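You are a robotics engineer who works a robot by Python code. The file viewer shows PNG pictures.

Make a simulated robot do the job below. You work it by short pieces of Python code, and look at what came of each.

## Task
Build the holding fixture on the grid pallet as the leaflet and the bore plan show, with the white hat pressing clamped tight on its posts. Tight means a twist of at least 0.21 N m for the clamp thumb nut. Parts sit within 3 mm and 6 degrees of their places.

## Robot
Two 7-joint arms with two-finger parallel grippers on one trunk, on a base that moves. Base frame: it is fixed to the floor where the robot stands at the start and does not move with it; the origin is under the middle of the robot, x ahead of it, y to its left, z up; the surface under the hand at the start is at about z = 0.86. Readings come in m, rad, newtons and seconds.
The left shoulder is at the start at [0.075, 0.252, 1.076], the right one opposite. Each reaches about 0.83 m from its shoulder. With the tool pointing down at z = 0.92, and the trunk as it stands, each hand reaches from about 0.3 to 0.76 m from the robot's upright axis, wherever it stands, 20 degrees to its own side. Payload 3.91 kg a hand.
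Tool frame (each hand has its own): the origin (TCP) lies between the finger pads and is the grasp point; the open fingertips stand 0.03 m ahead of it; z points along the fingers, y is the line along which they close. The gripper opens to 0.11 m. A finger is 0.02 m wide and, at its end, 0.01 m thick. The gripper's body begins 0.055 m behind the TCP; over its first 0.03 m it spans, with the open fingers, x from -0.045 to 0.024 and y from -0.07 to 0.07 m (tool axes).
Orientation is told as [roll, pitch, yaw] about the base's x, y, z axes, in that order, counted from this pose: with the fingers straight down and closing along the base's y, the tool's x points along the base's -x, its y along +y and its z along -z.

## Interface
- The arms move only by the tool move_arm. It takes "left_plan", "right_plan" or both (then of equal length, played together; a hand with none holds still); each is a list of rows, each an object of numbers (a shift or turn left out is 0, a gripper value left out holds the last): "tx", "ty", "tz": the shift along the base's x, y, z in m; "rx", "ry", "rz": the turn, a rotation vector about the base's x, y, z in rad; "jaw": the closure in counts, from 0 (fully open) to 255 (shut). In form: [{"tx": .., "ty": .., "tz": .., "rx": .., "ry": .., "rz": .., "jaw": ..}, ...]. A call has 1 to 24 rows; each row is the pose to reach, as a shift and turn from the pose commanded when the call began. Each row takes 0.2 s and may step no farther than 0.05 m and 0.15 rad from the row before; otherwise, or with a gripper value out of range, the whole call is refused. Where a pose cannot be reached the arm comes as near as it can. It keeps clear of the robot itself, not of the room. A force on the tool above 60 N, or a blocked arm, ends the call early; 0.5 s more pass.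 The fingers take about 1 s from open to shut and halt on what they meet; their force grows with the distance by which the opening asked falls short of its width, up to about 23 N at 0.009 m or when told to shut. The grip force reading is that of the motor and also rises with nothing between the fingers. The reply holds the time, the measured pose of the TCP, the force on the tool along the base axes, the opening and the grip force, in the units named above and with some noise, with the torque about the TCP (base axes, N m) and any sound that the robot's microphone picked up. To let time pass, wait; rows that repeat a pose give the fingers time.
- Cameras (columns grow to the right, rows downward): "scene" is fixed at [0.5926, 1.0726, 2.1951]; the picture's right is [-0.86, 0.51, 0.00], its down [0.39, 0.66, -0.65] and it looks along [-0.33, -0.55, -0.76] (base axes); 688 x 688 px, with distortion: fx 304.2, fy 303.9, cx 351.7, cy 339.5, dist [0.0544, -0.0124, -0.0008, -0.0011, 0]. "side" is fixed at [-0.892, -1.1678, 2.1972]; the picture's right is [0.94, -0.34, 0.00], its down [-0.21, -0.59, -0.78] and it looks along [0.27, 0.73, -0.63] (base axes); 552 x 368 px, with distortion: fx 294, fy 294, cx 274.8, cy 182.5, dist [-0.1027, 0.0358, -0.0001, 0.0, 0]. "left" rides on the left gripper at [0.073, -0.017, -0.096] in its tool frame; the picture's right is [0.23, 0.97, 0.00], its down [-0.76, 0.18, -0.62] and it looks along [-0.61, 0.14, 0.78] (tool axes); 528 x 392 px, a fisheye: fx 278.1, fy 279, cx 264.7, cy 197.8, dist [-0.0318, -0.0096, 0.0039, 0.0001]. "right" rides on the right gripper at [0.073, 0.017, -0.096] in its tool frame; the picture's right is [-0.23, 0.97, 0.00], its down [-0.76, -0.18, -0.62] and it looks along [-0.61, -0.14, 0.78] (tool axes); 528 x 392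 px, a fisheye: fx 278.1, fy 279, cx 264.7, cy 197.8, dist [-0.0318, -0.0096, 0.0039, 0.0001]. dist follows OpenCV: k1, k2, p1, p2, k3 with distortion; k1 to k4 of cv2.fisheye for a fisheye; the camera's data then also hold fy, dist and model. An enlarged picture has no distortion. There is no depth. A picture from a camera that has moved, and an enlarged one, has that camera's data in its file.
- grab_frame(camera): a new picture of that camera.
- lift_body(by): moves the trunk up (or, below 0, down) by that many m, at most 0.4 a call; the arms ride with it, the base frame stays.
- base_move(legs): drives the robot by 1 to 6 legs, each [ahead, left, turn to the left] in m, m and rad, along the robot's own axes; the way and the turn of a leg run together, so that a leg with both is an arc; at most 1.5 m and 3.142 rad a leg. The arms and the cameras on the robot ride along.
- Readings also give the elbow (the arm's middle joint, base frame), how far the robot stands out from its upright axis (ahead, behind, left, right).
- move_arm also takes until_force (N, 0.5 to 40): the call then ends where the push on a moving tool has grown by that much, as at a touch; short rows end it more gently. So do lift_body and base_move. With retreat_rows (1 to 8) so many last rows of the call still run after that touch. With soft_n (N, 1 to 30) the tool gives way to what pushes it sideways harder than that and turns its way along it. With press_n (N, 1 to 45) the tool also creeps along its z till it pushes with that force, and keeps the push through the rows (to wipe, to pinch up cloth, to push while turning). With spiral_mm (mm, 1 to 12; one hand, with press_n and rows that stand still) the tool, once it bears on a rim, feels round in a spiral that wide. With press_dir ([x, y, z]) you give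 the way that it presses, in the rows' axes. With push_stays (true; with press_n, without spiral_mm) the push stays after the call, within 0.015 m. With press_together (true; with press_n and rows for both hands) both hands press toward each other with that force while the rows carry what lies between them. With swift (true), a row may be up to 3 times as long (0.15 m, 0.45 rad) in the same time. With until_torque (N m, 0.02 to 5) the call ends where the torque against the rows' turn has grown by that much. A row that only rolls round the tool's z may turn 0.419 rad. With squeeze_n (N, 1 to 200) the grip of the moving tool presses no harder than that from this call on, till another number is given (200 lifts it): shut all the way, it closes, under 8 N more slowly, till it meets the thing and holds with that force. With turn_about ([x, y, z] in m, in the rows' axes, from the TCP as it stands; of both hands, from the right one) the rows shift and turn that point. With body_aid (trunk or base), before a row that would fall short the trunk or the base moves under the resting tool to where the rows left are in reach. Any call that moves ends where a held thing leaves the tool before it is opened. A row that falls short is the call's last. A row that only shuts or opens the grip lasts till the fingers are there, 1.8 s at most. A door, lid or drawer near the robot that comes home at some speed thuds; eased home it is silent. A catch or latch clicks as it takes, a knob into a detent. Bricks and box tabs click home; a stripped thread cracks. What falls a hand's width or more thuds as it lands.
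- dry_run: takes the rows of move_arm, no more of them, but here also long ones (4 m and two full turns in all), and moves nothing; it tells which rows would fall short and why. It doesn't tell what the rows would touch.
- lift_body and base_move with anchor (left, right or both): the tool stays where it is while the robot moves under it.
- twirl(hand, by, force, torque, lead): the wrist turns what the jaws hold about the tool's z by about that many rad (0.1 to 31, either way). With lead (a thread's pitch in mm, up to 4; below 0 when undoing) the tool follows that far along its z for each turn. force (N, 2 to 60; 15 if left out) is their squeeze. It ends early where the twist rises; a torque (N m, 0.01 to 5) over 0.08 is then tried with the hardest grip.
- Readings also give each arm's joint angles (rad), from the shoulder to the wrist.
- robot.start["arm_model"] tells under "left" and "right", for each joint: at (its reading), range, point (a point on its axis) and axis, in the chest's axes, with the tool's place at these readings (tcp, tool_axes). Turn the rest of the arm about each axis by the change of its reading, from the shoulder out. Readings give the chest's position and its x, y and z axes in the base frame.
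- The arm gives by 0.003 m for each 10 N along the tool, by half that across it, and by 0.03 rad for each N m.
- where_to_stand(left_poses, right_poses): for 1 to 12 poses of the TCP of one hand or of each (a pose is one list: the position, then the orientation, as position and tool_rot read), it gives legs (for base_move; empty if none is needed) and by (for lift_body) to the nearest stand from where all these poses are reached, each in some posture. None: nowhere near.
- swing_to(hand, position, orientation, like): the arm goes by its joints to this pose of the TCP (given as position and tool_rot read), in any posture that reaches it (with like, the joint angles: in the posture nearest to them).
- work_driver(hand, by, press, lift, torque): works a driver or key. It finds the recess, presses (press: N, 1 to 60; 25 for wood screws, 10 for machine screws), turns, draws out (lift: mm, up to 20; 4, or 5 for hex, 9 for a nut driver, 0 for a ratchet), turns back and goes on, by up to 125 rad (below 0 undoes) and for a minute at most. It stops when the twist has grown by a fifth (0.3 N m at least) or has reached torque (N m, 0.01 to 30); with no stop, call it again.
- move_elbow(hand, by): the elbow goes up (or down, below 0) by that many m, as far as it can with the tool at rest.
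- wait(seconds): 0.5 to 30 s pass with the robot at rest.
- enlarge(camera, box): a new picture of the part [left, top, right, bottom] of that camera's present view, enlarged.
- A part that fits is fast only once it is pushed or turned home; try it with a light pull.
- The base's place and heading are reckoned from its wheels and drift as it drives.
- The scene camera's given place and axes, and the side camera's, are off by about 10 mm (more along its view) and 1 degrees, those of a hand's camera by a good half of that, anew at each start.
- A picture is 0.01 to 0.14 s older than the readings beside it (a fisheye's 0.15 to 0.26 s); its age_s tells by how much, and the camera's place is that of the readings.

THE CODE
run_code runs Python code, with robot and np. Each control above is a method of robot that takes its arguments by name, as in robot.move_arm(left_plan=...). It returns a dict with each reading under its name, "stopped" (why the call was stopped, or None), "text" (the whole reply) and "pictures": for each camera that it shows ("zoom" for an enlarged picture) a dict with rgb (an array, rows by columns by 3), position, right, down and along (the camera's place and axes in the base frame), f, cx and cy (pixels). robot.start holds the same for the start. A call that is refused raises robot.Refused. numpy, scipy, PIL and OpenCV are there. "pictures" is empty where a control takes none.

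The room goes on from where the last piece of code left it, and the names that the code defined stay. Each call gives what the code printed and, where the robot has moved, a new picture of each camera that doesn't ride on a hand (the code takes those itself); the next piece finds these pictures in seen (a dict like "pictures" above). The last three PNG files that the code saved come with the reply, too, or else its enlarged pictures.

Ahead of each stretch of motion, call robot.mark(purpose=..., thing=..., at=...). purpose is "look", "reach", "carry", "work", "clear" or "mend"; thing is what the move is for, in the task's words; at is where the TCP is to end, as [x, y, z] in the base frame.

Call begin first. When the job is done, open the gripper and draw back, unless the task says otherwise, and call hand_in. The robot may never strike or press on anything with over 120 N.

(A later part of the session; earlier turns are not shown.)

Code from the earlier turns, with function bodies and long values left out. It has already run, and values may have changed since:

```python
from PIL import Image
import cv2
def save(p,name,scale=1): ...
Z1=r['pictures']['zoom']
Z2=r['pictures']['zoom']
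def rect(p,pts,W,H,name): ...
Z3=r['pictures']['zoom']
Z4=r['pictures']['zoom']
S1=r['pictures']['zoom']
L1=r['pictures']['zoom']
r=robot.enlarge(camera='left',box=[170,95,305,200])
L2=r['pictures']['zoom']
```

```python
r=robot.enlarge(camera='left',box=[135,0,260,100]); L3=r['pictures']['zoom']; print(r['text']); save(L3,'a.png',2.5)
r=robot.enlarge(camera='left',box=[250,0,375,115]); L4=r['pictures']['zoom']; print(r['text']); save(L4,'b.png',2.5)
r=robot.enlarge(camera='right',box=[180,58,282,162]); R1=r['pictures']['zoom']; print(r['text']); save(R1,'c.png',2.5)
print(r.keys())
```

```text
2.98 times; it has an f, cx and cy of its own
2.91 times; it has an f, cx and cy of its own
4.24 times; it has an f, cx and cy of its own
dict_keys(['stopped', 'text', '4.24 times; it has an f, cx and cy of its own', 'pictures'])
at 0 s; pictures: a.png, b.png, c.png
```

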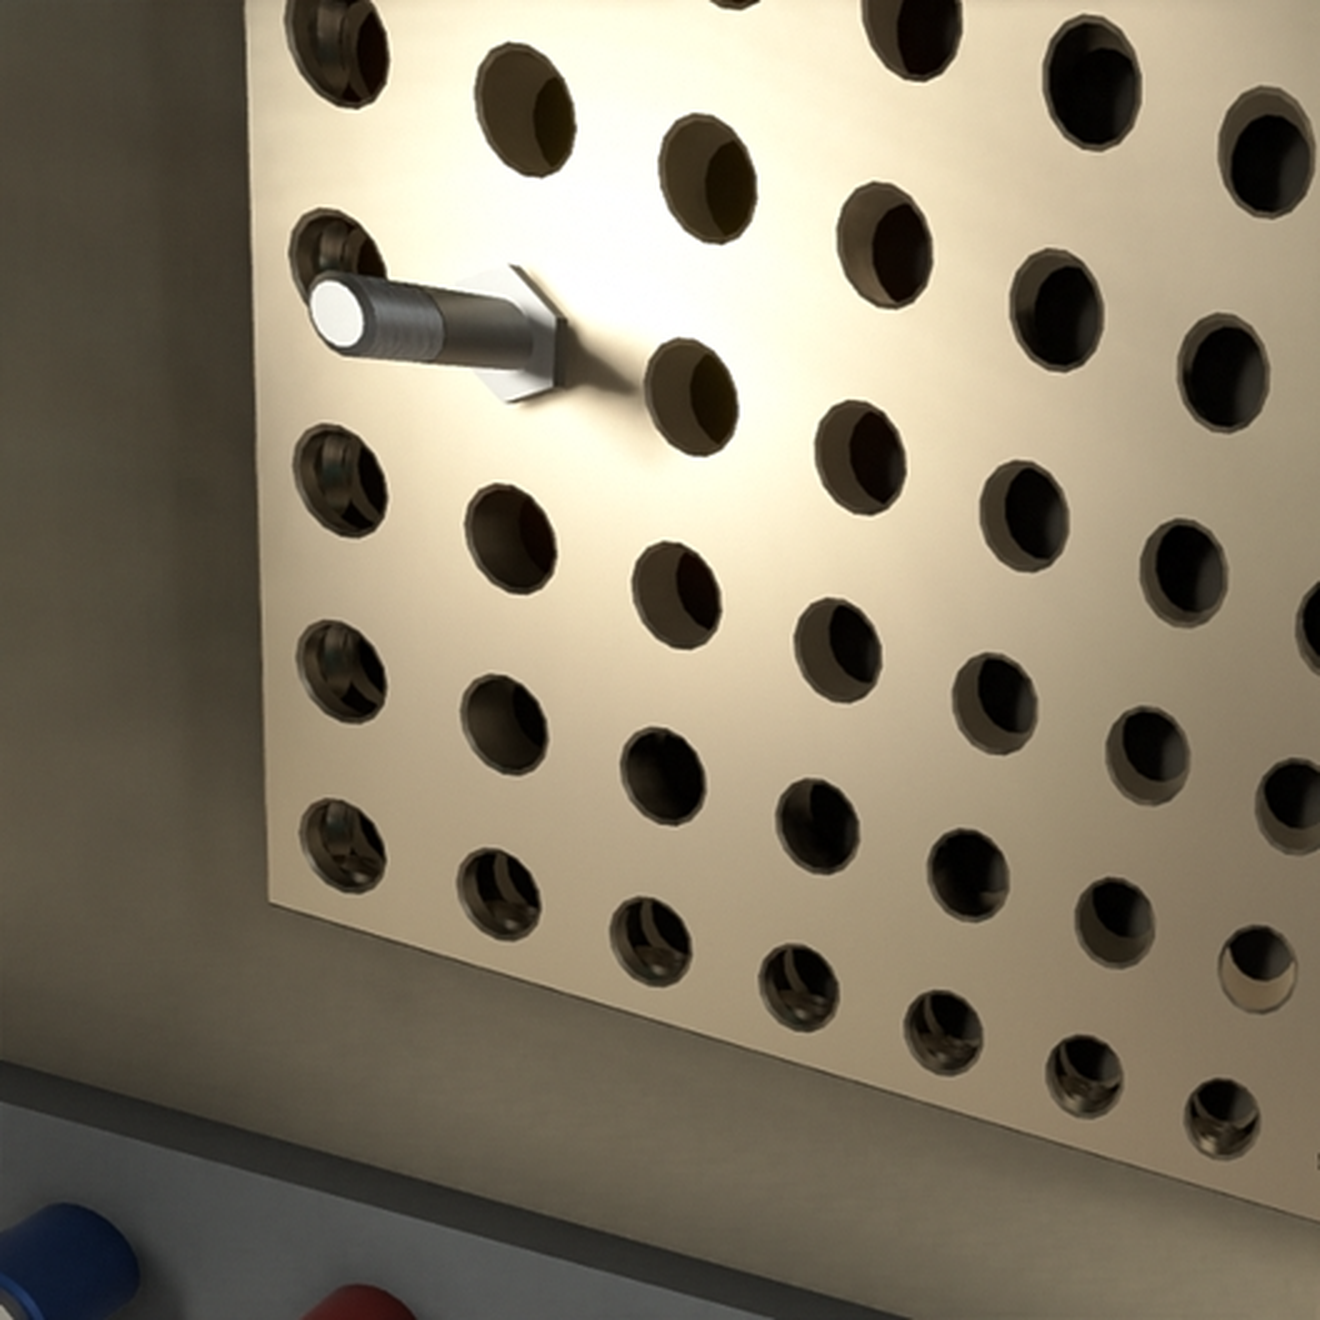

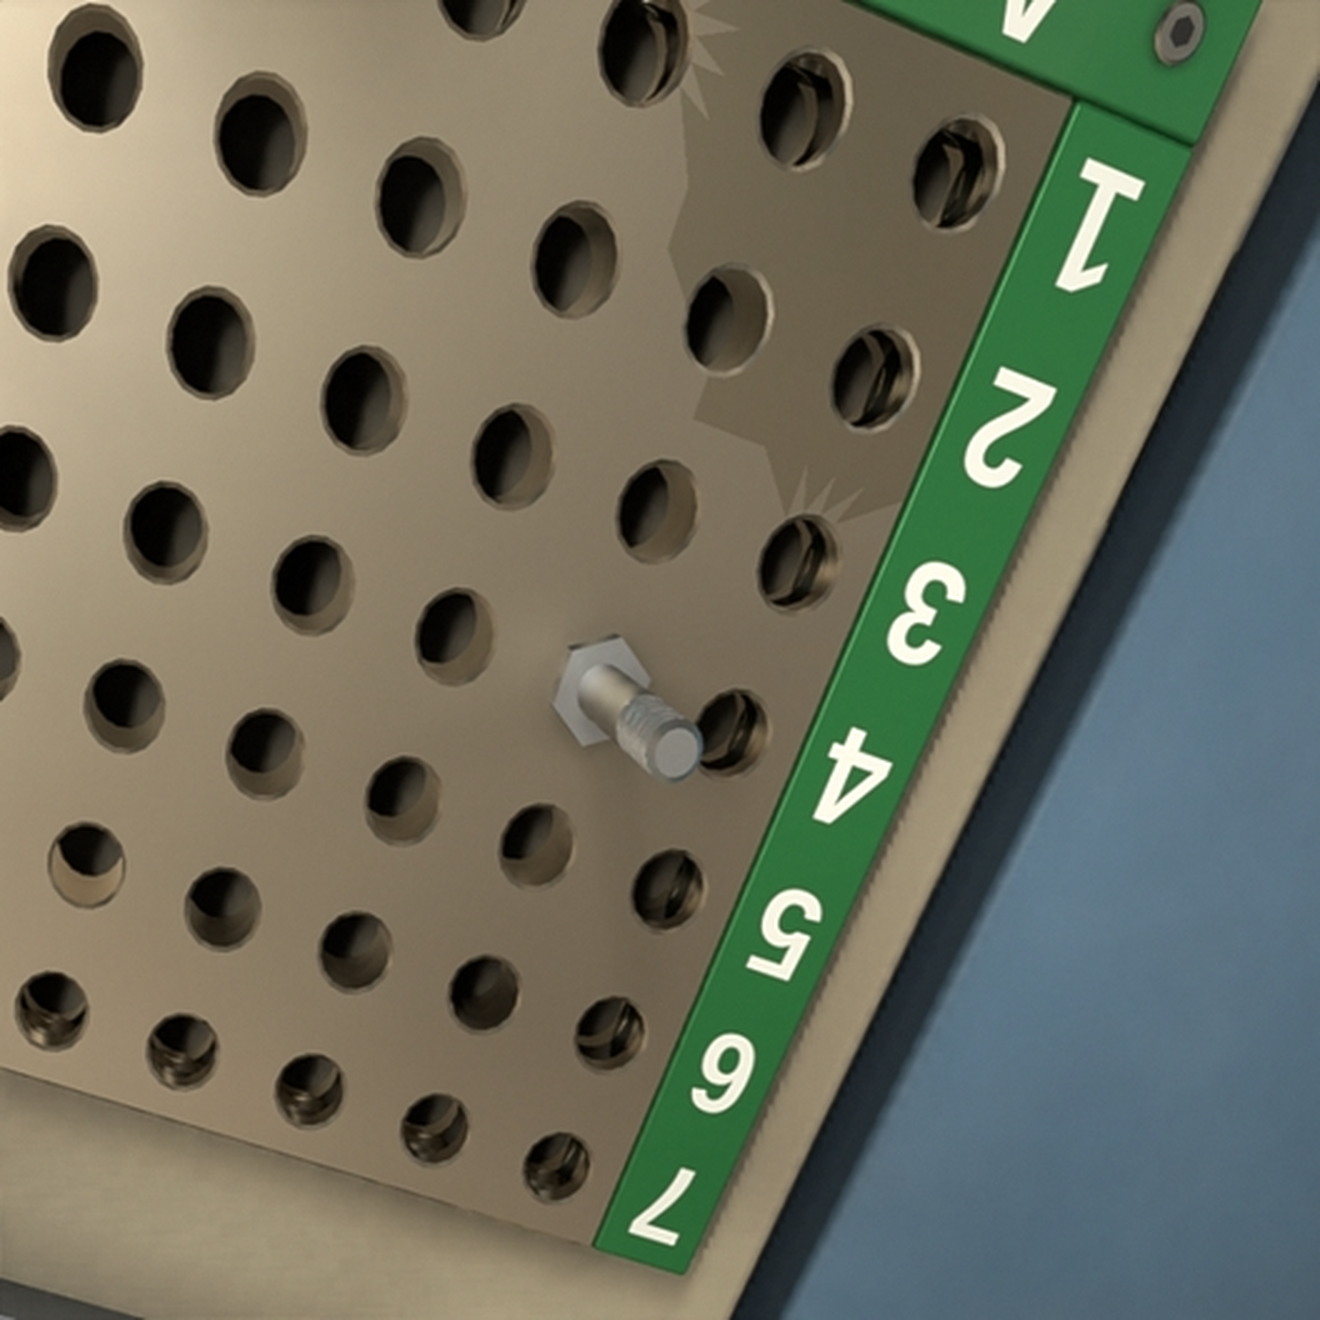

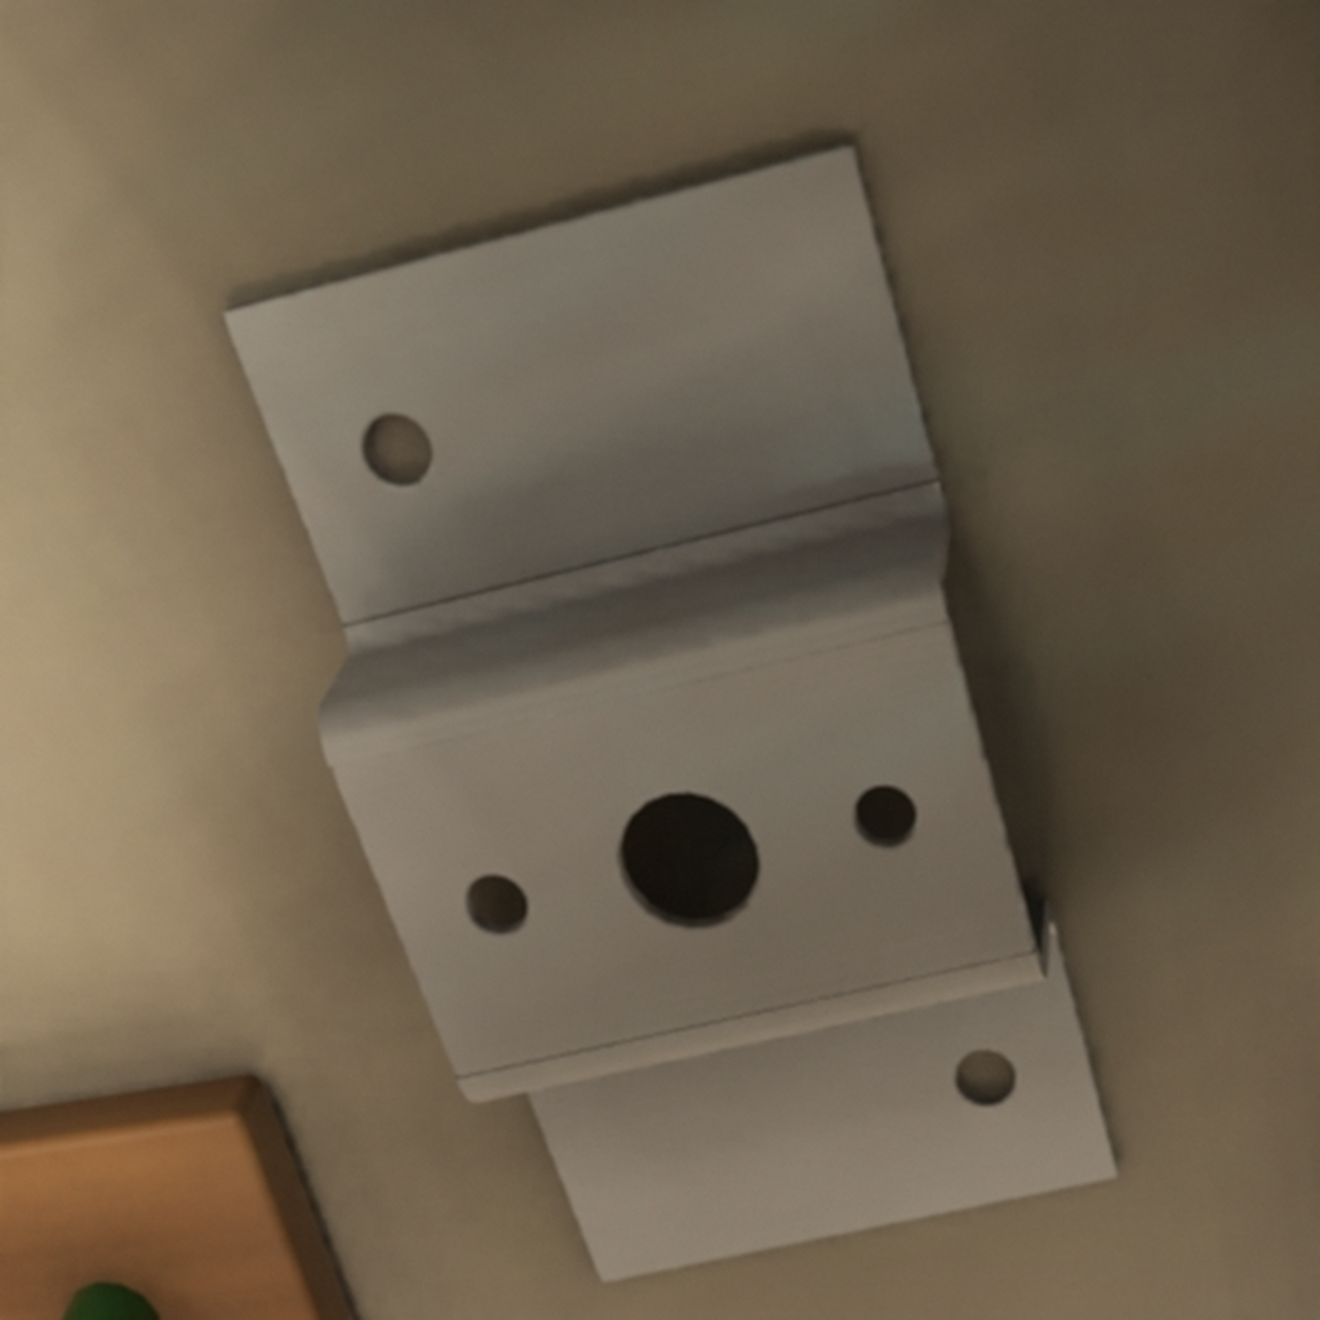

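```python
r=robot.enlarge(camera='right',box=[365,0,480,112]); R2=r['pictures']['zoom']; print(r['text']); save(R2,'a.png',2.5)
r=robot.enlarge(camera='right',box=[400,110,510,205]); R3=r['pictures']['zoom']; print(r['text']); save(R3,'b.png',2.5)
r=robot.enlarge(camera='left',box=[22,12,72,92]); L5=r['pictures']['zoom']; print(r['text']); save(L5,'c.png',2.5)
```

```text
1.80 times; it has an f, cx and cy of its own
2.26 times; it has an f, cx and cy of its own
1.16 times; it has an f, cx and cy of its own
at 0 s; pictures: a.png, b.png, c.png
```

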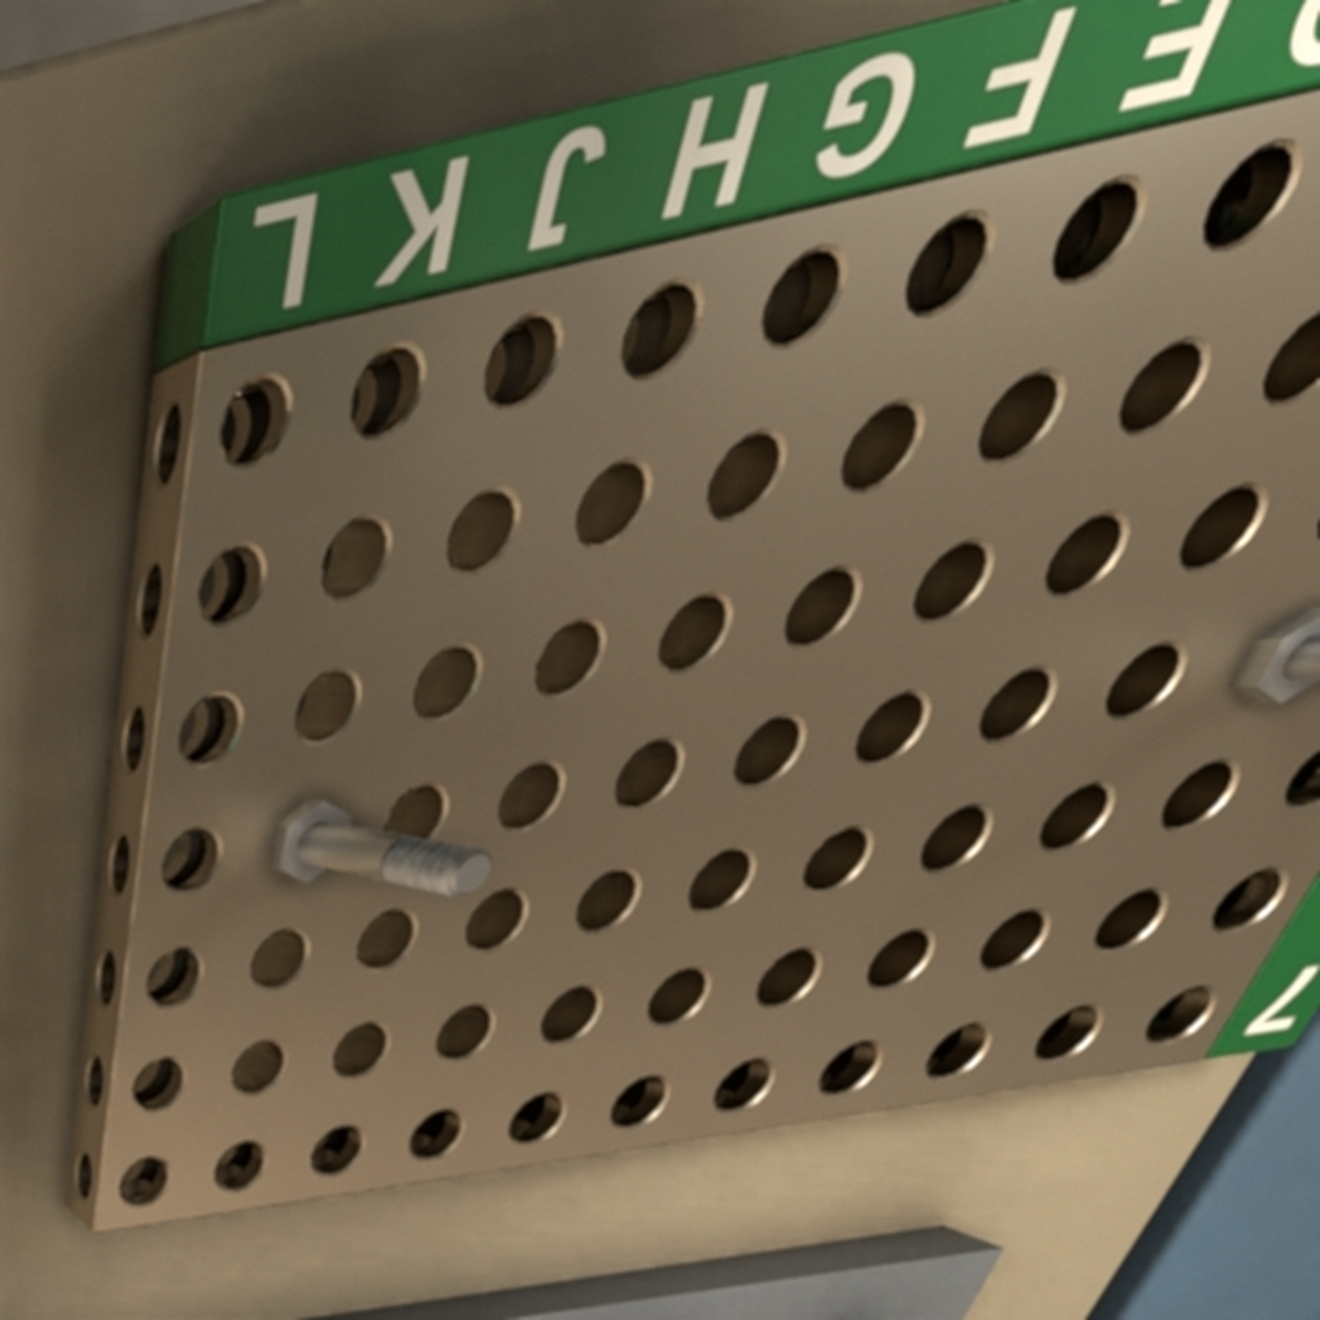

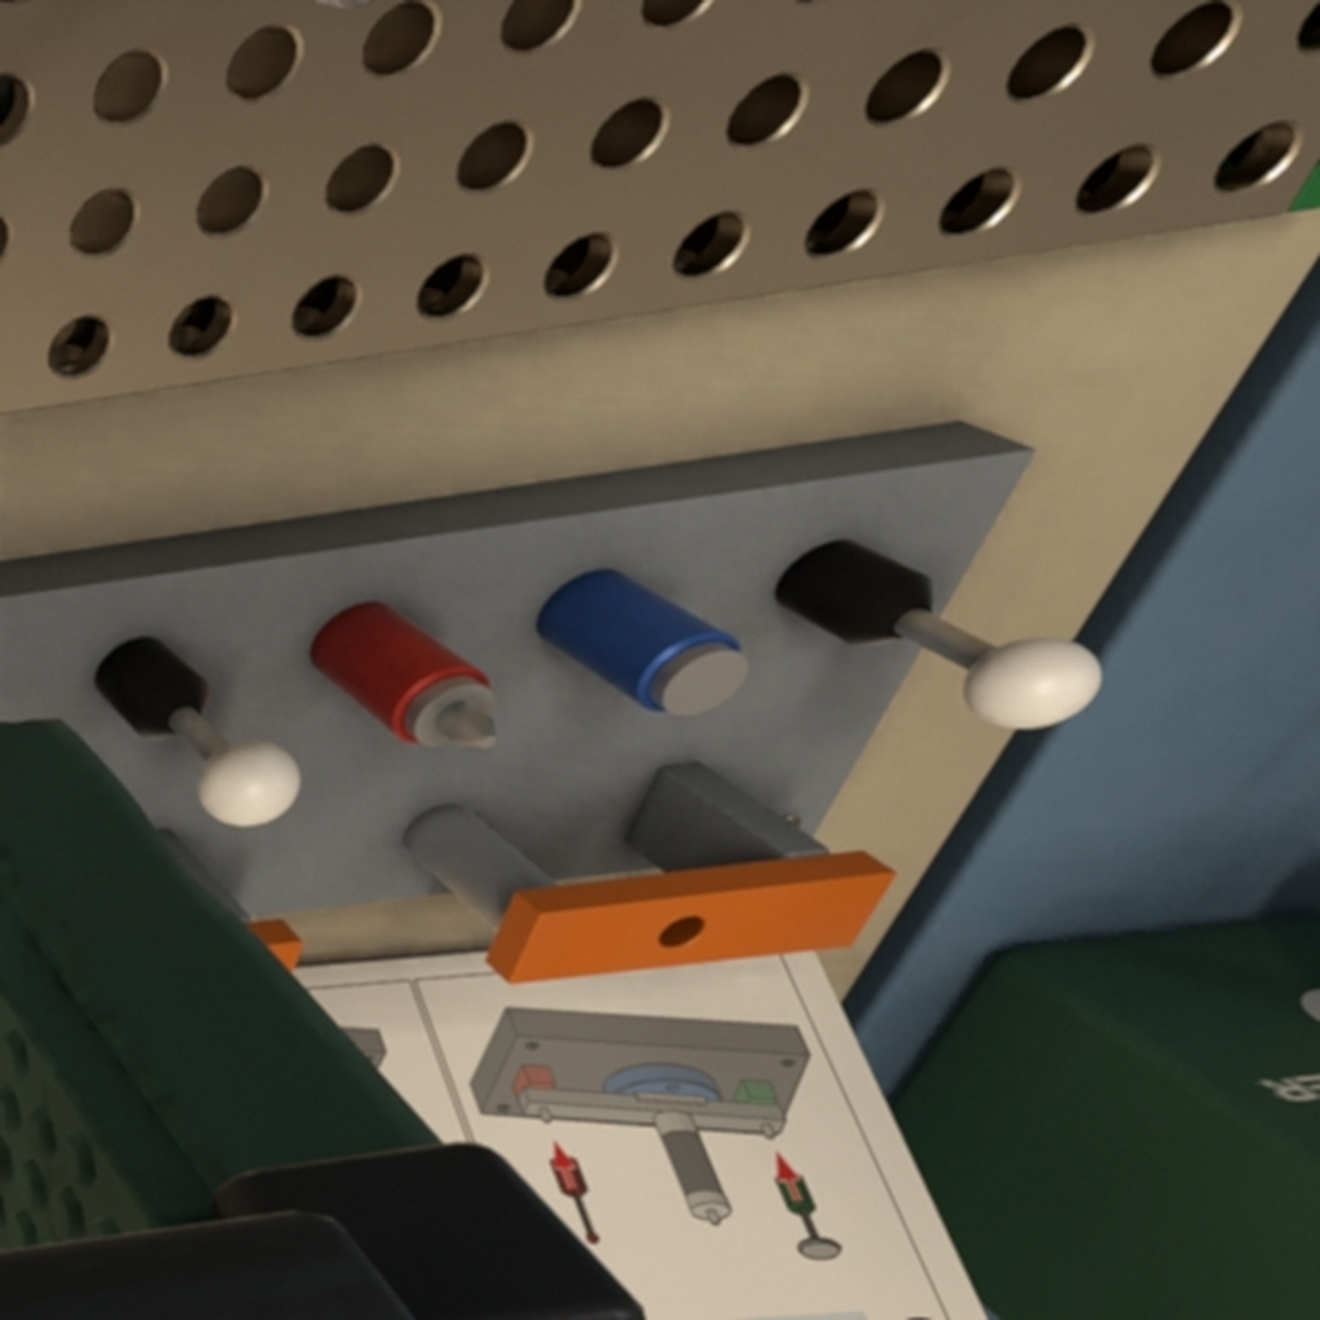

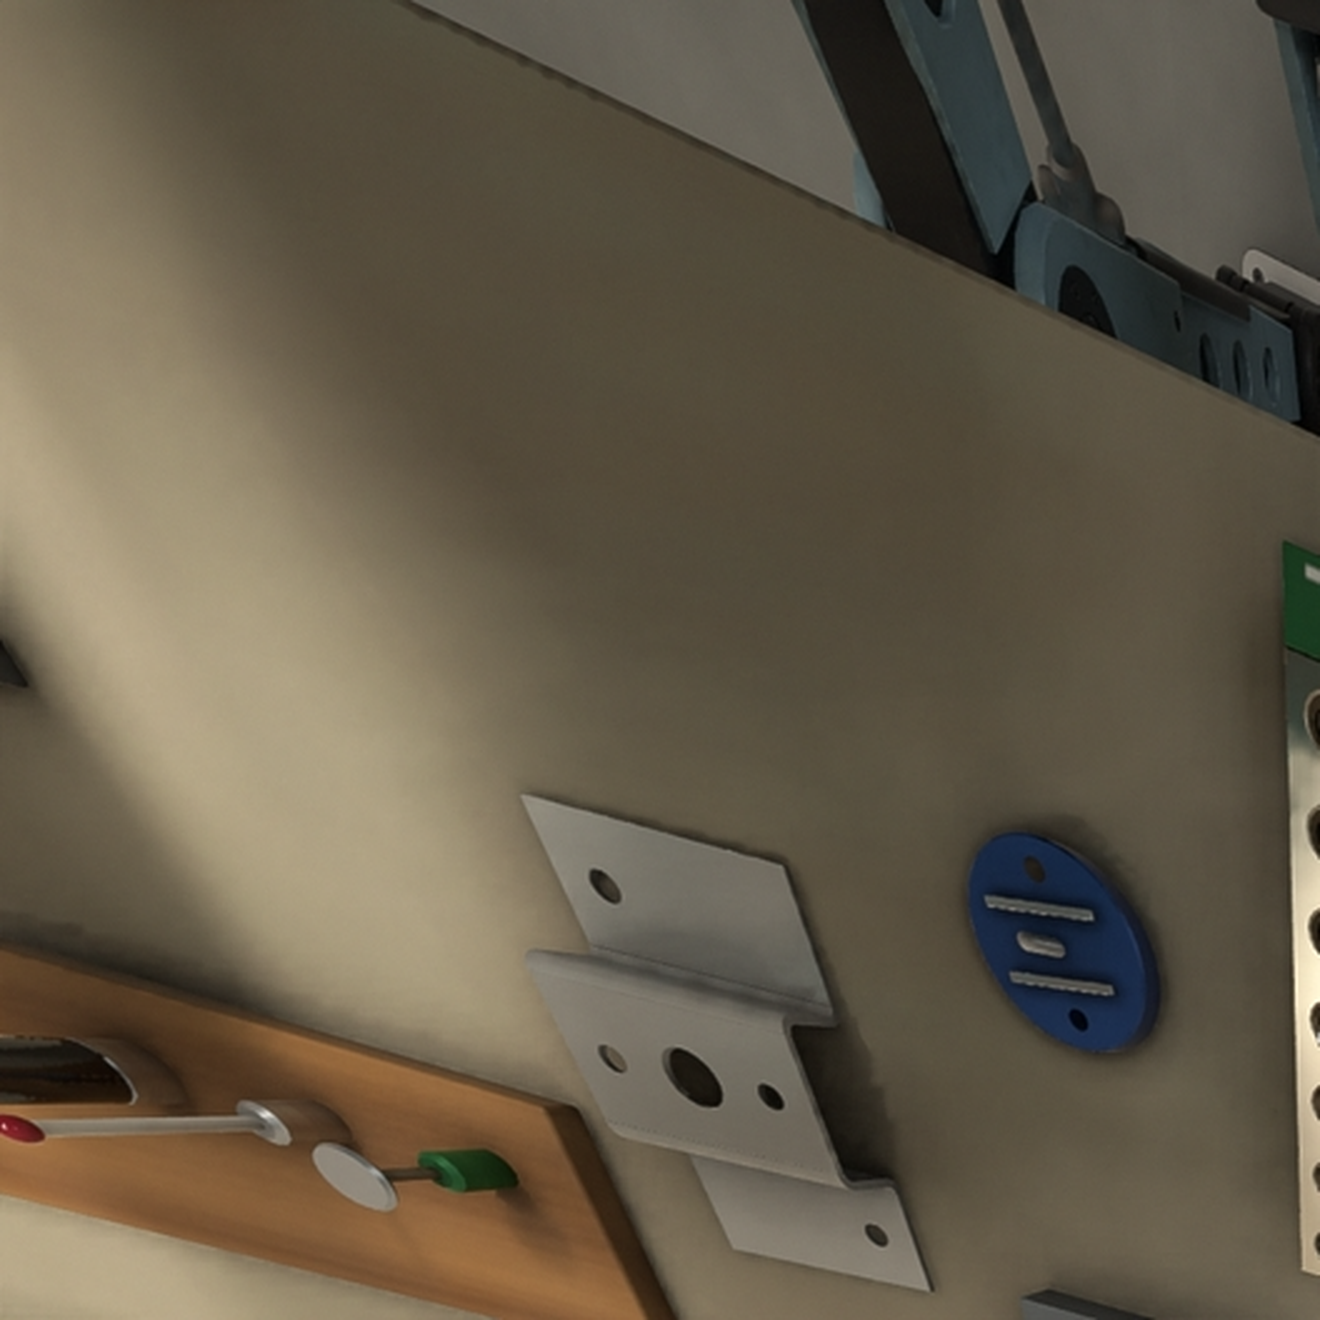

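```python
from scipy.spatial.transform import Rotation as Rot
from scipy.optimize import least_squares
np.set_printoptions(precision=4,suppress=True,linewidth=150)
COLS='ABCDEFGHJKL'
OBS=[]  # (cam, poseid, pic, name, uv native, sigma px)
def add(cam,pid,p,s,d,sig=0.6):
    for n,(u,v) in d.items(): OBS.append((cam,pid,p,n,np.array([u/s-0.5,v/s-0.5]),sig))
add('scene','s',S1,2.2,dict(A7=(927,1008),A6=(994,977),A5=(1060,947),A4=(1126,917),A3=(1191,887),A2=(1255,858),A1=(1319,829),B7=(900,947),C7=(874,888),D7=(849,831),E7=(823,774),F7=(799,719),G7=(775,665),H7=(751,612),J7=(728,560),K7=(706,509),L7=(683,459),L6=(745,434),L5=(807,409),L2=(988,336),L1=(1047,312),K1=(1072,359),J1=(1098,408),H1=(1124,458),G1=(1151,508),F1=(1177,559),E1=(1205,610),D1=(1233,663),C1=(1261,718),B1=(1290,773),D5=(979,774),D3=(1107,718),H5=(878,560),H3=(1002,508),
 ball3=(631,950),blue2=(590,848),red2=(539,709),ball2=(487,588),red1=(447,484),blue1=(410,396),ball1=(360,269),nut1=(257,343),strap1=(307,628),strap2=(416,931),rk_a=(760,1077),rk_ab=(766,1101),rk_b=(428,267),scr2=(467,1176),scr1=(185,377),p_far=(394,166),p_big=(475,39),p_sl=(499,81),p_c3=(361,209),p_c4=(293,78),studB=(1085,768),scr3=(1404,853),
 s2a=(417,836),s2b=(356,860),s2c=(487,1017),s2d=(423,1046)))
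add('left','l0',L3,2.5,dict(L7=(343,846),K7=(499,894),J7=(651,941),H7=(799,987),G7=(944,1032),F7=(1085,1076),E7=(1222,1118),L6=(342,671),L5=(340,480),K5=(511,538),J5=(677,595),H5=(838,650),G5=(995,703),F5=(1148,755),J4=(691,397),H4=(860,457),K3=(526,110),J3=(708,178),H3=(885,245),G3=(1057,310),F3=(1223,373),G2=(1092,83),F2=(1267,152),studK=(336,313)))
add('left','l0',L4,2.5,dict(A7=(556,1166),B7=(434,1128),C7=(309,1090),D7=(182,1051),E7=(52,1010),A6=(611,1032),A5=(669,889),A3=(799,562),A2=(876,377),A1=(959,173),B1=(806,108),B2=(729,319),C2=(576,259),D2=(421,197),E2=(260,134),F2=(96,68),D3=(364,400),D5=(265,753),E5=(125,705),B5=(537,845),studB=(677,752),scr3=(1181,33)))
add('right','r0',R2,2.5,dict(L1=(256,419),K1=(388,389),J1=(524,359),H1=(662,328),G1=(804,295),F1=(950,262),E1=(1098,228),D1=(1252,194),L7=(144,1180),K7=(239,1165),J7=(336,1149),H7=(436,1133),A7=(1182,1013),B7=(1069,1031),C7=(959,1049),D7=(851,1066),L4=(191,858),A6=(1250,899),C4=(1147,679),H4=(532,795),H3=(570,656),D3=(1088,552),studK=(473,872)))
add('left','l0',L2,2.5,dict(ball3=(1004,769),blue2=(688,636),red2=(345,585),strap2=(664,1010),rk_a=(1226,531),rk_ab=(1217,485),scr2=(999,986),s2a=(473,909),s2b=(451,1011),s2c=(917,1013),s2d=(885,1111)))
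add('left','l0',L1,2.5,dict(ball2=(1138,827),red1=(891,753),blue1=(655,664),ball1=(327,617),nut1=(417,738),strap1=(1063,1046),rk_b=(304,373),scr1=(438,818)))
add('right','r0',R3,2.5,dict(ball3=(1033,685),blue2=(705,682),red2=(484,740),ball2=(250,783),strap2=(681,931),rk_a=(1033,450),rk_ab=(960,421),s2a=(540,911),s2b=(511,982),s2c=(895,874),s2d=(852,945)))
add('right','r0',R1,2.5,dict(p_far=(985,1077),p_big=(689,860),p_sl=(885,816),p_sr=(497,904),p_near=(397,449),p_c1=(224,314),p_c2=(853,147),p_c3=(1116,1175),p_c4=(604,1282)))
add('left','l0',L5,2.5,dict(p_far=(876,1235),p_big=(692,1076),p_sl=(770,1096),p_sr=(612,1058),p_near=(605,886),p_c1=(521,795),p_c2=(783,866),p_c3=(930,1290),p_c4=(733,1248)))
def ishole(n): return len(n)==2 and n[0] in COLS and n[1].isdigit()
CAL={'scene':np.zeros(6),'left':np.zeros(6),'right':np.zeros(6)}
PAL=np.array([0.36,0.32,0.88,0.0,0.025]); PTS={}; PO={}
def hole(n,pal=None):
    pal=PAL if pal is None else pal
    a=(int(n[1])-4)*pal[4]; b=-(COLS.index(n[0])-5)*pal[4]; c,s=np.cos(pal[3]),np.sin(pal[3])
    return np.array([pal[0]+c*a-s*b,pal[1]+s*a+c*b,pal[2]])
def campose(p,cal,po=None):
    if '_R' not in p:
        M=np.array([p['right'],p['down'],p['along']],float).T; U,_,V=np.linalg.svd(M); p['_R']=U@V
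    R=p['_R']; t=np.array(p['position'])+R@cal[:3]; R2=R@Rot.from_rotvec(cal[3:]).as_matrix()
    if po is not None: t=t+po[:3]; R2=Rot.from_rotvec(po[3:]).as_matrix()@R2
    return R2,t
def projRt(p,R,t,X):
    c=(np.asarray(X)-t)@R
    if p.get('model')=='fisheye':
        r=np.hypot(c[...,0],c[...,1]); th=np.arctan2(r,c[...,2]); k=p['dist']; td=th*(1+k[0]*th**2+k[1]*th**4+k[2]*th**6+k[3]*th**8)
        return np.stack([p['f']*td*c[...,0]/r+p['cx'],p['fy']*td*c[...,1]/r+p['cy']],-1)
    x=c[...,0]/c[...,2];y=c[...,1]/c[...,2]
    if 'dist' in p:
        k=p['dist'];r2=x*x+y*y;g=1+k[0]*r2+k[1]*r2*r2
        x,y=x*g+2*k[2]*x*y+k[3]*(r2+2*x*x),y*g+k[2]*(r2+2*y*y)+2*k[3]*x*y
    return np.stack([p['f']*x+p['cx'],p.get('fy',p['f'])*y+p['cy']],-1)
def proj(cam,p,X,pid=None): return projRt(p,*campose(p,CAL[cam],PO.get(pid)),X)
def ray(cam,p,uv,s=None,pid=None):
    if s: uv=np.array(uv)/s-0.5
    R,t=campose(p,CAL[cam],PO.get(pid)); d=R@np.array([(uv[0]-p['cx'])/p['f'],(uv[1]-p['cy'])/p['f'],1]); return t,d/np.linalg.norm(d)
def onz(cam,p,uv,z,s=None,pid=None):
    t,d=ray(cam,p,uv,s,pid); return t+d*(z-t[2])/d[2]
def tri(rays):
    A=sum(np.eye(3)-np.outer(d,d) for t,d in rays); b=sum((np.eye(3)-np.outer(d,d))@t for t,d in rays); return np.linalg.solve(A,b)
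EXTRA=[]
def bundle(pitch_sig=0.002,verbose=True,psig=0.0003,rsig=0.001):
    global PAL
    names=sorted({o[3] for o in OBS if not ishole(o[3])}); names=[n for n in names if len({o[1] for o in OBS if o[3]==n})>1]
    for n in names:
        if n not in PTS: PTS[n]=tri([ray(o[0],o[2],o[4]) for o in OBS if o[3]==n])
    obs=[o for o in OBS if ishole(o[3]) or o[3] in names]
    cams=list(CAL); pids=sorted({o[1] for o in obs if o[0] in('left','right')})
    groups={}
    for o in obs: groups.setdefault(id(o[2]),[]).append(o)
    x0=np.concatenate([CAL[c] for c in cams]+[PAL]+[PO.get(p,np.zeros(6)) for p in pids]+[PTS[n] for n in names])
    def un(x):
        i=6*len(cams); cal={c:x[6*k:6*k+6] for k,c in enumerate(cams)}; pal=x[i:i+5]; i+=5
        po={p:x[i+6*k:i+6*k+6] for k,p in enumerate(pids)}; i+=6*len(pids)
        return cal,pal,po,{n:x[i+3*k:i+3*k+3] for k,n in enumerate(names)}
    hn=sorted({o[3] for o in obs if ishole(o[3])})
    def f(x):
        cal,pal,po,pts=un(x); res=[]; P=dict(pts); P.update({n:hole(n,pal) for n in hn})
        for g in groups.values():
            o=g[0]; R,t=campose(o[2],cal[o[0]],po.get(o[1]))
            res.append(((projRt(o[2],R,t,np.array([P[q[3]] for q in g]))-np.array([q[4] for q in g]))/np.array([[q[5]] for q in g])).ravel())
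        for c in cams: res.append(cal[c]/(np.array([.01,.01,.015,.017,.017,.017]) if c in('scene','side') else np.array([.004,.004,.005,.008,.008,.008])))
        for p in pids: res.append(po[p]/np.array([psig]*3+[rsig]*3))
        res.append([(pal[4]-0.025)/pitch_sig])
        for e in EXTRA: res.append(np.ravel(e(cal,pal,po,pts)))
        return np.concatenate(res)
    s=least_squares(f,x0,x_scale=0.001,loss='soft_l1',f_scale=2.0)
    cal,pal,po,pts=un(s.x); CAL.update(cal); PAL=pal; PO.update(po); PTS.update(pts)
    sd=np.sqrt(np.diag(np.linalg.inv(s.jac.T@s.jac))); dc,dp,_,dpts=un(sd)
    i=0;bad=[]
    for g in groups.values():
        for q in g:
            e=s.fun[i:i+2]; i+=2
            if np.hypot(*e)>3: bad.append((q[1],q[3],np.round(e*q[5],1)))
    print('rms',np.sqrt(np.mean(s.fun[:i]**2)),'bad',bad)
    for c in cams: print(c,cal[c],'+-',dc[c])
    print('PAL',np.round(pal*1000,2),np.round(dp*1000,2))
    if verbose:
        for n in names: print(n,pts[n])
bundle()
```

```text
rms 0.5147385438530446 bad []
scene [ 0.0044 -0.0067 -0.0109 -0.0037  0.0082 -0.0089] +- [0.006  0.0049 0.0138 0.0017 0.0037 0.0044]
left [-0.0037 -0.0031  0.01    0.0019  0.0024  0.0063] +- [0.0033 0.0031 0.005  0.0023 0.0037 0.0044]
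right [ 0.0031  0.0017 -0.008  -0.0084 -0.0107 -0.0116] +- [0.0037 0.0031 0.0051 0.0018 0.0037 0.0044]
PAL [363.18 326.6  886.31 -58.72  25.17] [3.96 3.3  6.65 5.49 0.27]
ball1 [0.5106 0.0894 0.9376]
ball2 [0.5195 0.2467 0.9388]
ball3 [0.5292 0.4035 0.9387]
blue1 [0.5137 0.142  0.9213]
blue2 [0.5261 0.3514 0.9218]
nut1 [0.5548 0.0728 0.8989]
p_big [ 0.426  -0.0348  0.8901]
p_c1 [ 0.3568 -0.0757  0.8636]
p_c2 [0.3559 0.0048 0.8645]
p_c3 [0.4954 0.0056 0.8653]
p_c4 [ 0.4965 -0.0738  0.8653]
p_far [ 0.4761 -0.0094  0.8649]
p_near [ 0.3762 -0.0605  0.8644]
p_sl [ 0.4258 -0.0087  0.8903]
p_sr [ 0.4263 -0.0609  0.89  ]
red1 [0.5164 0.1945 0.934 ]
red2 [0.523  0.2987 0.9336]
rk_a [0.5066 0.4391 0.8809]
rk_ab [0.5067 0.4393 0.8614]
rk_b [0.4834 0.0584 0.8821]
s2a [0.5765 0.3245 0.9343]
s2b [0.5976 0.3232 0.9352]
s2c [0.5803 0.4006 0.9354]
s2d [0.602  0.3998 0.9355]
scr1 [0.584  0.062  0.8838]
scr2 [0.6063 0.4232 0.883 ]
scr3 [0.2741 0.4809 0.8876]
strap1 [0.5813 0.228  0.9356]
strap2 [0.5893 0.3586 0.935 ]
studB [0.3692 0.4276 0.9544]
studK [0.3572 0.226  0.9561]
at 0 s; pictures: none, as the robot has not moved
```

```python
r=robot.enlarge(camera='left',box=[100,115,170,185]); F1=r['pictures']['zoom']; print(r['text']); save(F1,'a.png',2)
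r=robot.enlarge(camera='left',box=[355,165,425,235]); F2=r['pictures']['zoom']; print(r['text']); save(F2,'b.png',2)
r=robot.enlarge(camera='scene',box=[275,340,325,390]); F3=r['pictures']['zoom']; print(r['text']); save(F3,'c.png',1.5)
R00=np.diag([-1.,1,-1])
def toolR(rpy): return Rot.from_euler('xyz',rpy).as_matrix()@R00
p0=np.array(robot.start['left_position']); Rt=toolR(robot.start['left_tool_rot'])
for F,sy in((F1,-1),(F2,1)):
    for sx in(1,-1): print(sy,sx,(proj('left',F,p0+Rt@np.array([0.01*sx,0.055*sy,0.03]))+.5)*2)
```

```text
5.32 times; it has an f, cx and cy of its own
5.80 times; it has an f, cx and cy of its own
13.76 times; it has an f, cx and cy of its own
-1 1 [890.0517 337.1342]
-1 -1 [899.9625 752.0974]
1 1 [280.7731 192.2591]
1 -1 [ 70.227  550.3509]
at 0 s; pictures: a.png, b.png, c.png
```

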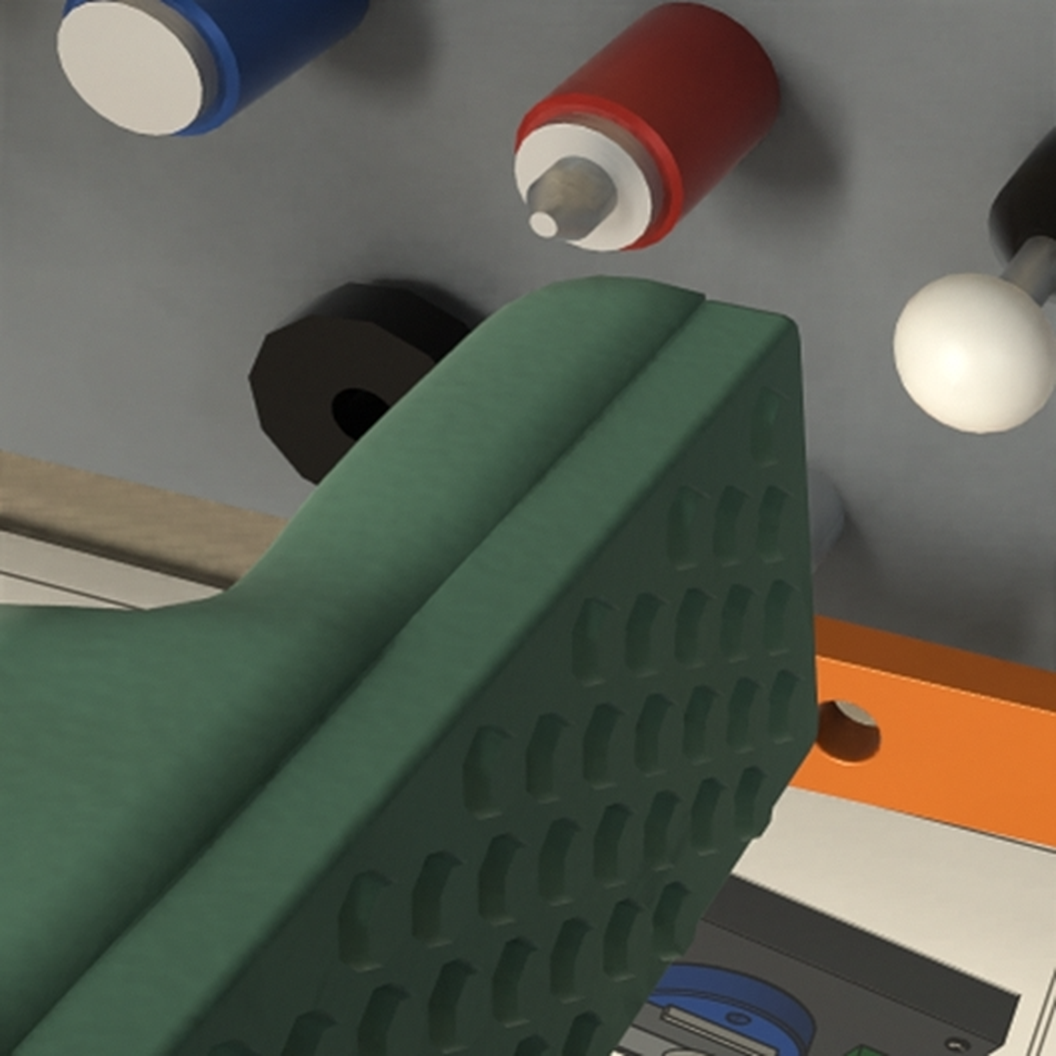

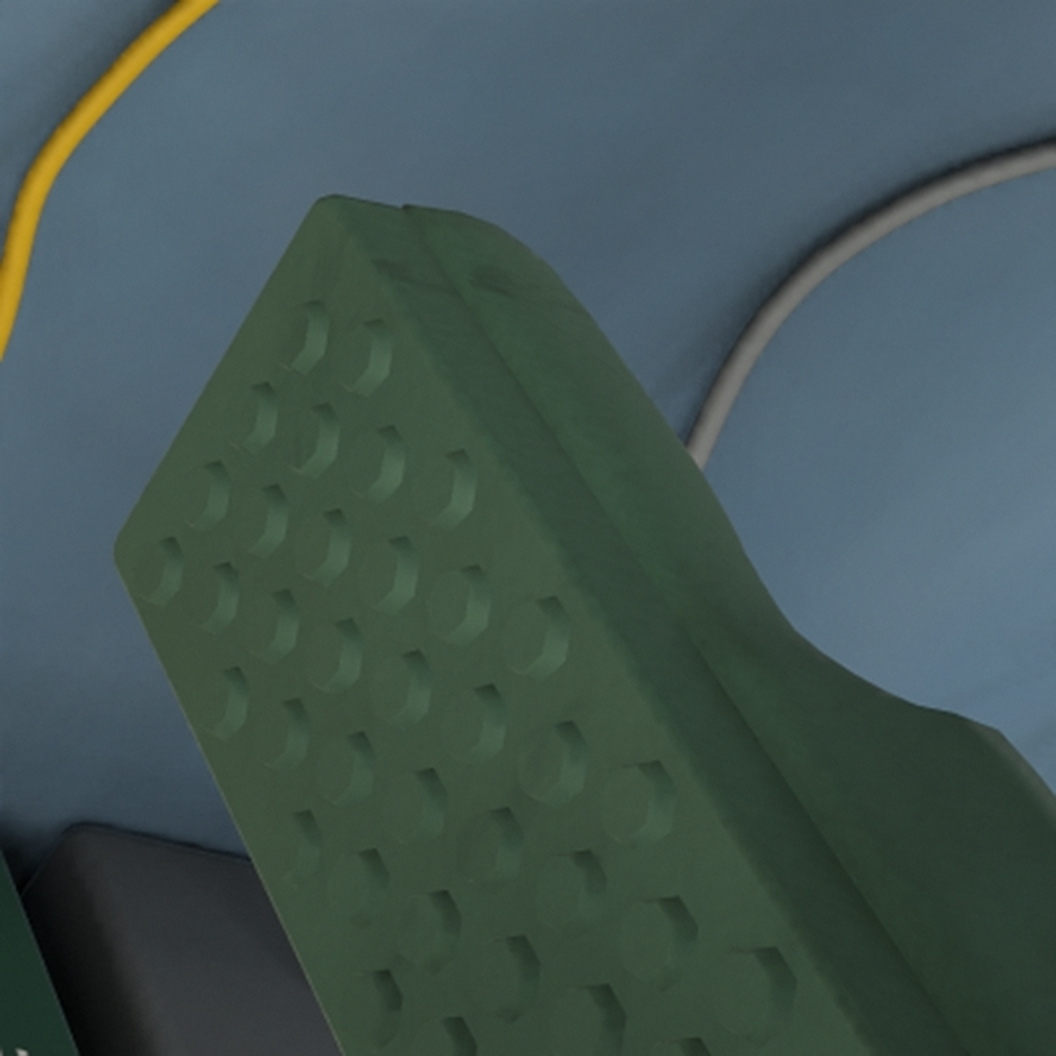

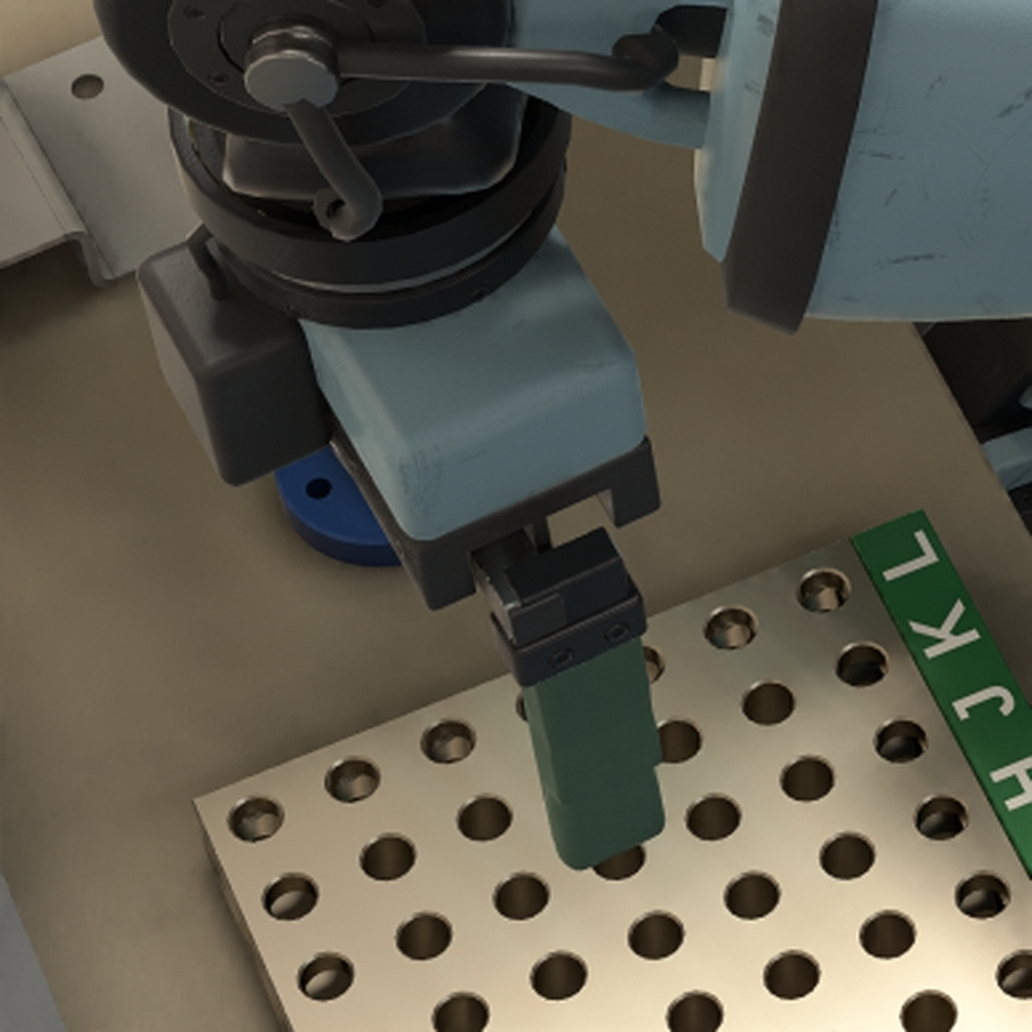

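```python
FT=[(F1,[.01,-.055,.03],(799,314)),(F1,[-.01,-.055,.03],(818,742)),(F2,[.01,.055,.03],(324,191)),(F2,[-.01,.055,.03],(112,551))]
Rt0=Rt.copy(); p00=p0.copy()
def e_f(cal,pal,po,pts):
    return [(projRt(F,*campose(F,cal['left']),p00+Rt0@np.array(q))-(np.array(uv)/2-.5))/3.0 for F,q,uv in FT]
EXTRA[:]=[e_f]
bundle(pitch_sig=0.00001)
print(np.array(e_f(CAL,0,0,0))*3)
for q in ([.01,.065,.03],[-.01,.065,.03],[.01,.055,.03],[-.01,.055,.03]): print((proj('scene',F3,p00+Rt0@np.array(q))+.5)*1.5)
for n in 'D3 H5 D5 H3 C7 K7 B1 B4 K4 A4 L4'.split(): print(n,hole(n))
yw=PAL[3]
poses=[list(hole(n)[:2])+[0.925,0,0,yw] for n in 'D3 H3 B1 K4 B4 K7'.split()]+[list(PTS[n][:2])+[0.915,0,0,yw] for n in ['nut1','strap2','ball3','p_big']]
print(robot.where_to_stand(left_poses=poses)['text'])
```

```text
rms 0.5143294733460029 bad []
scene [-0.0003 -0.0009 -0.0016 -0.004   0.0098 -0.0067] +- [0.0029 0.0025 0.0014 0.0017 0.0023 0.0025]
left [-0.0026 -0.0036  0.0162  0.0015  0.0007  0.0087] +- [0.0004 0.0003 0.0003 0.0023 0.0024 0.0021]
right [ 0.0075  0.     -0.003  -0.0085 -0.0124 -0.0094] +- [0.0007 0.001  0.0009 0.0018 0.0023 0.0024]
PAL [366.28 328.52 883.73 -61.55  25.  ] [0.73 0.53 0.48 2.86 0.01]
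ball1 [0.5121 0.0924 0.9347]
ball2 [0.5214 0.2487 0.9359]
ball3 [0.5314 0.4045 0.9358]
blue1 [0.5153 0.1447 0.9185]
blue2 [0.5282 0.3526 0.919 ]
nut1 [0.556  0.0758 0.8962]
p_big [ 0.4277 -0.0307  0.8874]
p_c1 [ 0.3588 -0.0711  0.8611]
p_c2 [0.3582 0.0088 0.862 ]
p_c3 [0.4968 0.0092 0.8628]
p_c4 [ 0.4976 -0.0697  0.8628]
p_far [ 0.4776 -0.0056  0.8624]
p_near [ 0.3782 -0.0561  0.8619]
p_sl [ 0.4276 -0.0048  0.8876]
p_sr [ 0.428  -0.0567  0.8873]
red1 [0.5181 0.1968 0.9311]
red2 [0.5249 0.3004 0.9308]
rk_a [0.5091 0.4399 0.8784]
rk_ab [0.5092 0.4401 0.859 ]
rk_b [0.485  0.0617 0.8795]
s2a [0.5782 0.3258 0.9314]
s2b [0.5991 0.3245 0.9324]
s2c [0.5822 0.4014 0.9326]
s2d [0.6037 0.4006 0.9326]
scr1 [0.5849 0.0649 0.8812]
scr2 [0.6081 0.4238 0.8805]
scr3 [0.2782 0.482  0.885 ]
strap1 [0.5827 0.2299 0.9328]
strap2 [0.591  0.3597 0.9322]
studB [0.3725 0.4288 0.9514]
studK [0.3601 0.2286 0.9531]
[[ 0.3749 -2.7652]
 [ 1.142   2.414 ]
 [ 1.6545 -3.1314]
 [-3.7663  4.3693]]
[671.2131 820.6525]
[575.8514 865.6305]
[648.8163 782.4148]
[553.7632 826.9742]
D3 [0.3444 0.38   0.8837]
H5 [0.3882 0.2771 0.8837]
D5 [0.3943 0.3769 0.8837]
H3 [0.3382 0.2801 0.8837]
C7 [0.4457 0.3988 0.8837]
K7 [0.435  0.2241 0.8837]
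B1 [0.2976 0.4329 0.8837]
B4 [0.3724 0.4283 0.8837]
K4 [0.3601 0.2287 0.8837]
A4 [0.374  0.4533 0.8837]
L4 [0.3586 0.2038 0.8837]
legs: []
by: 0.0
at 0 s; pictures: scene, side
```

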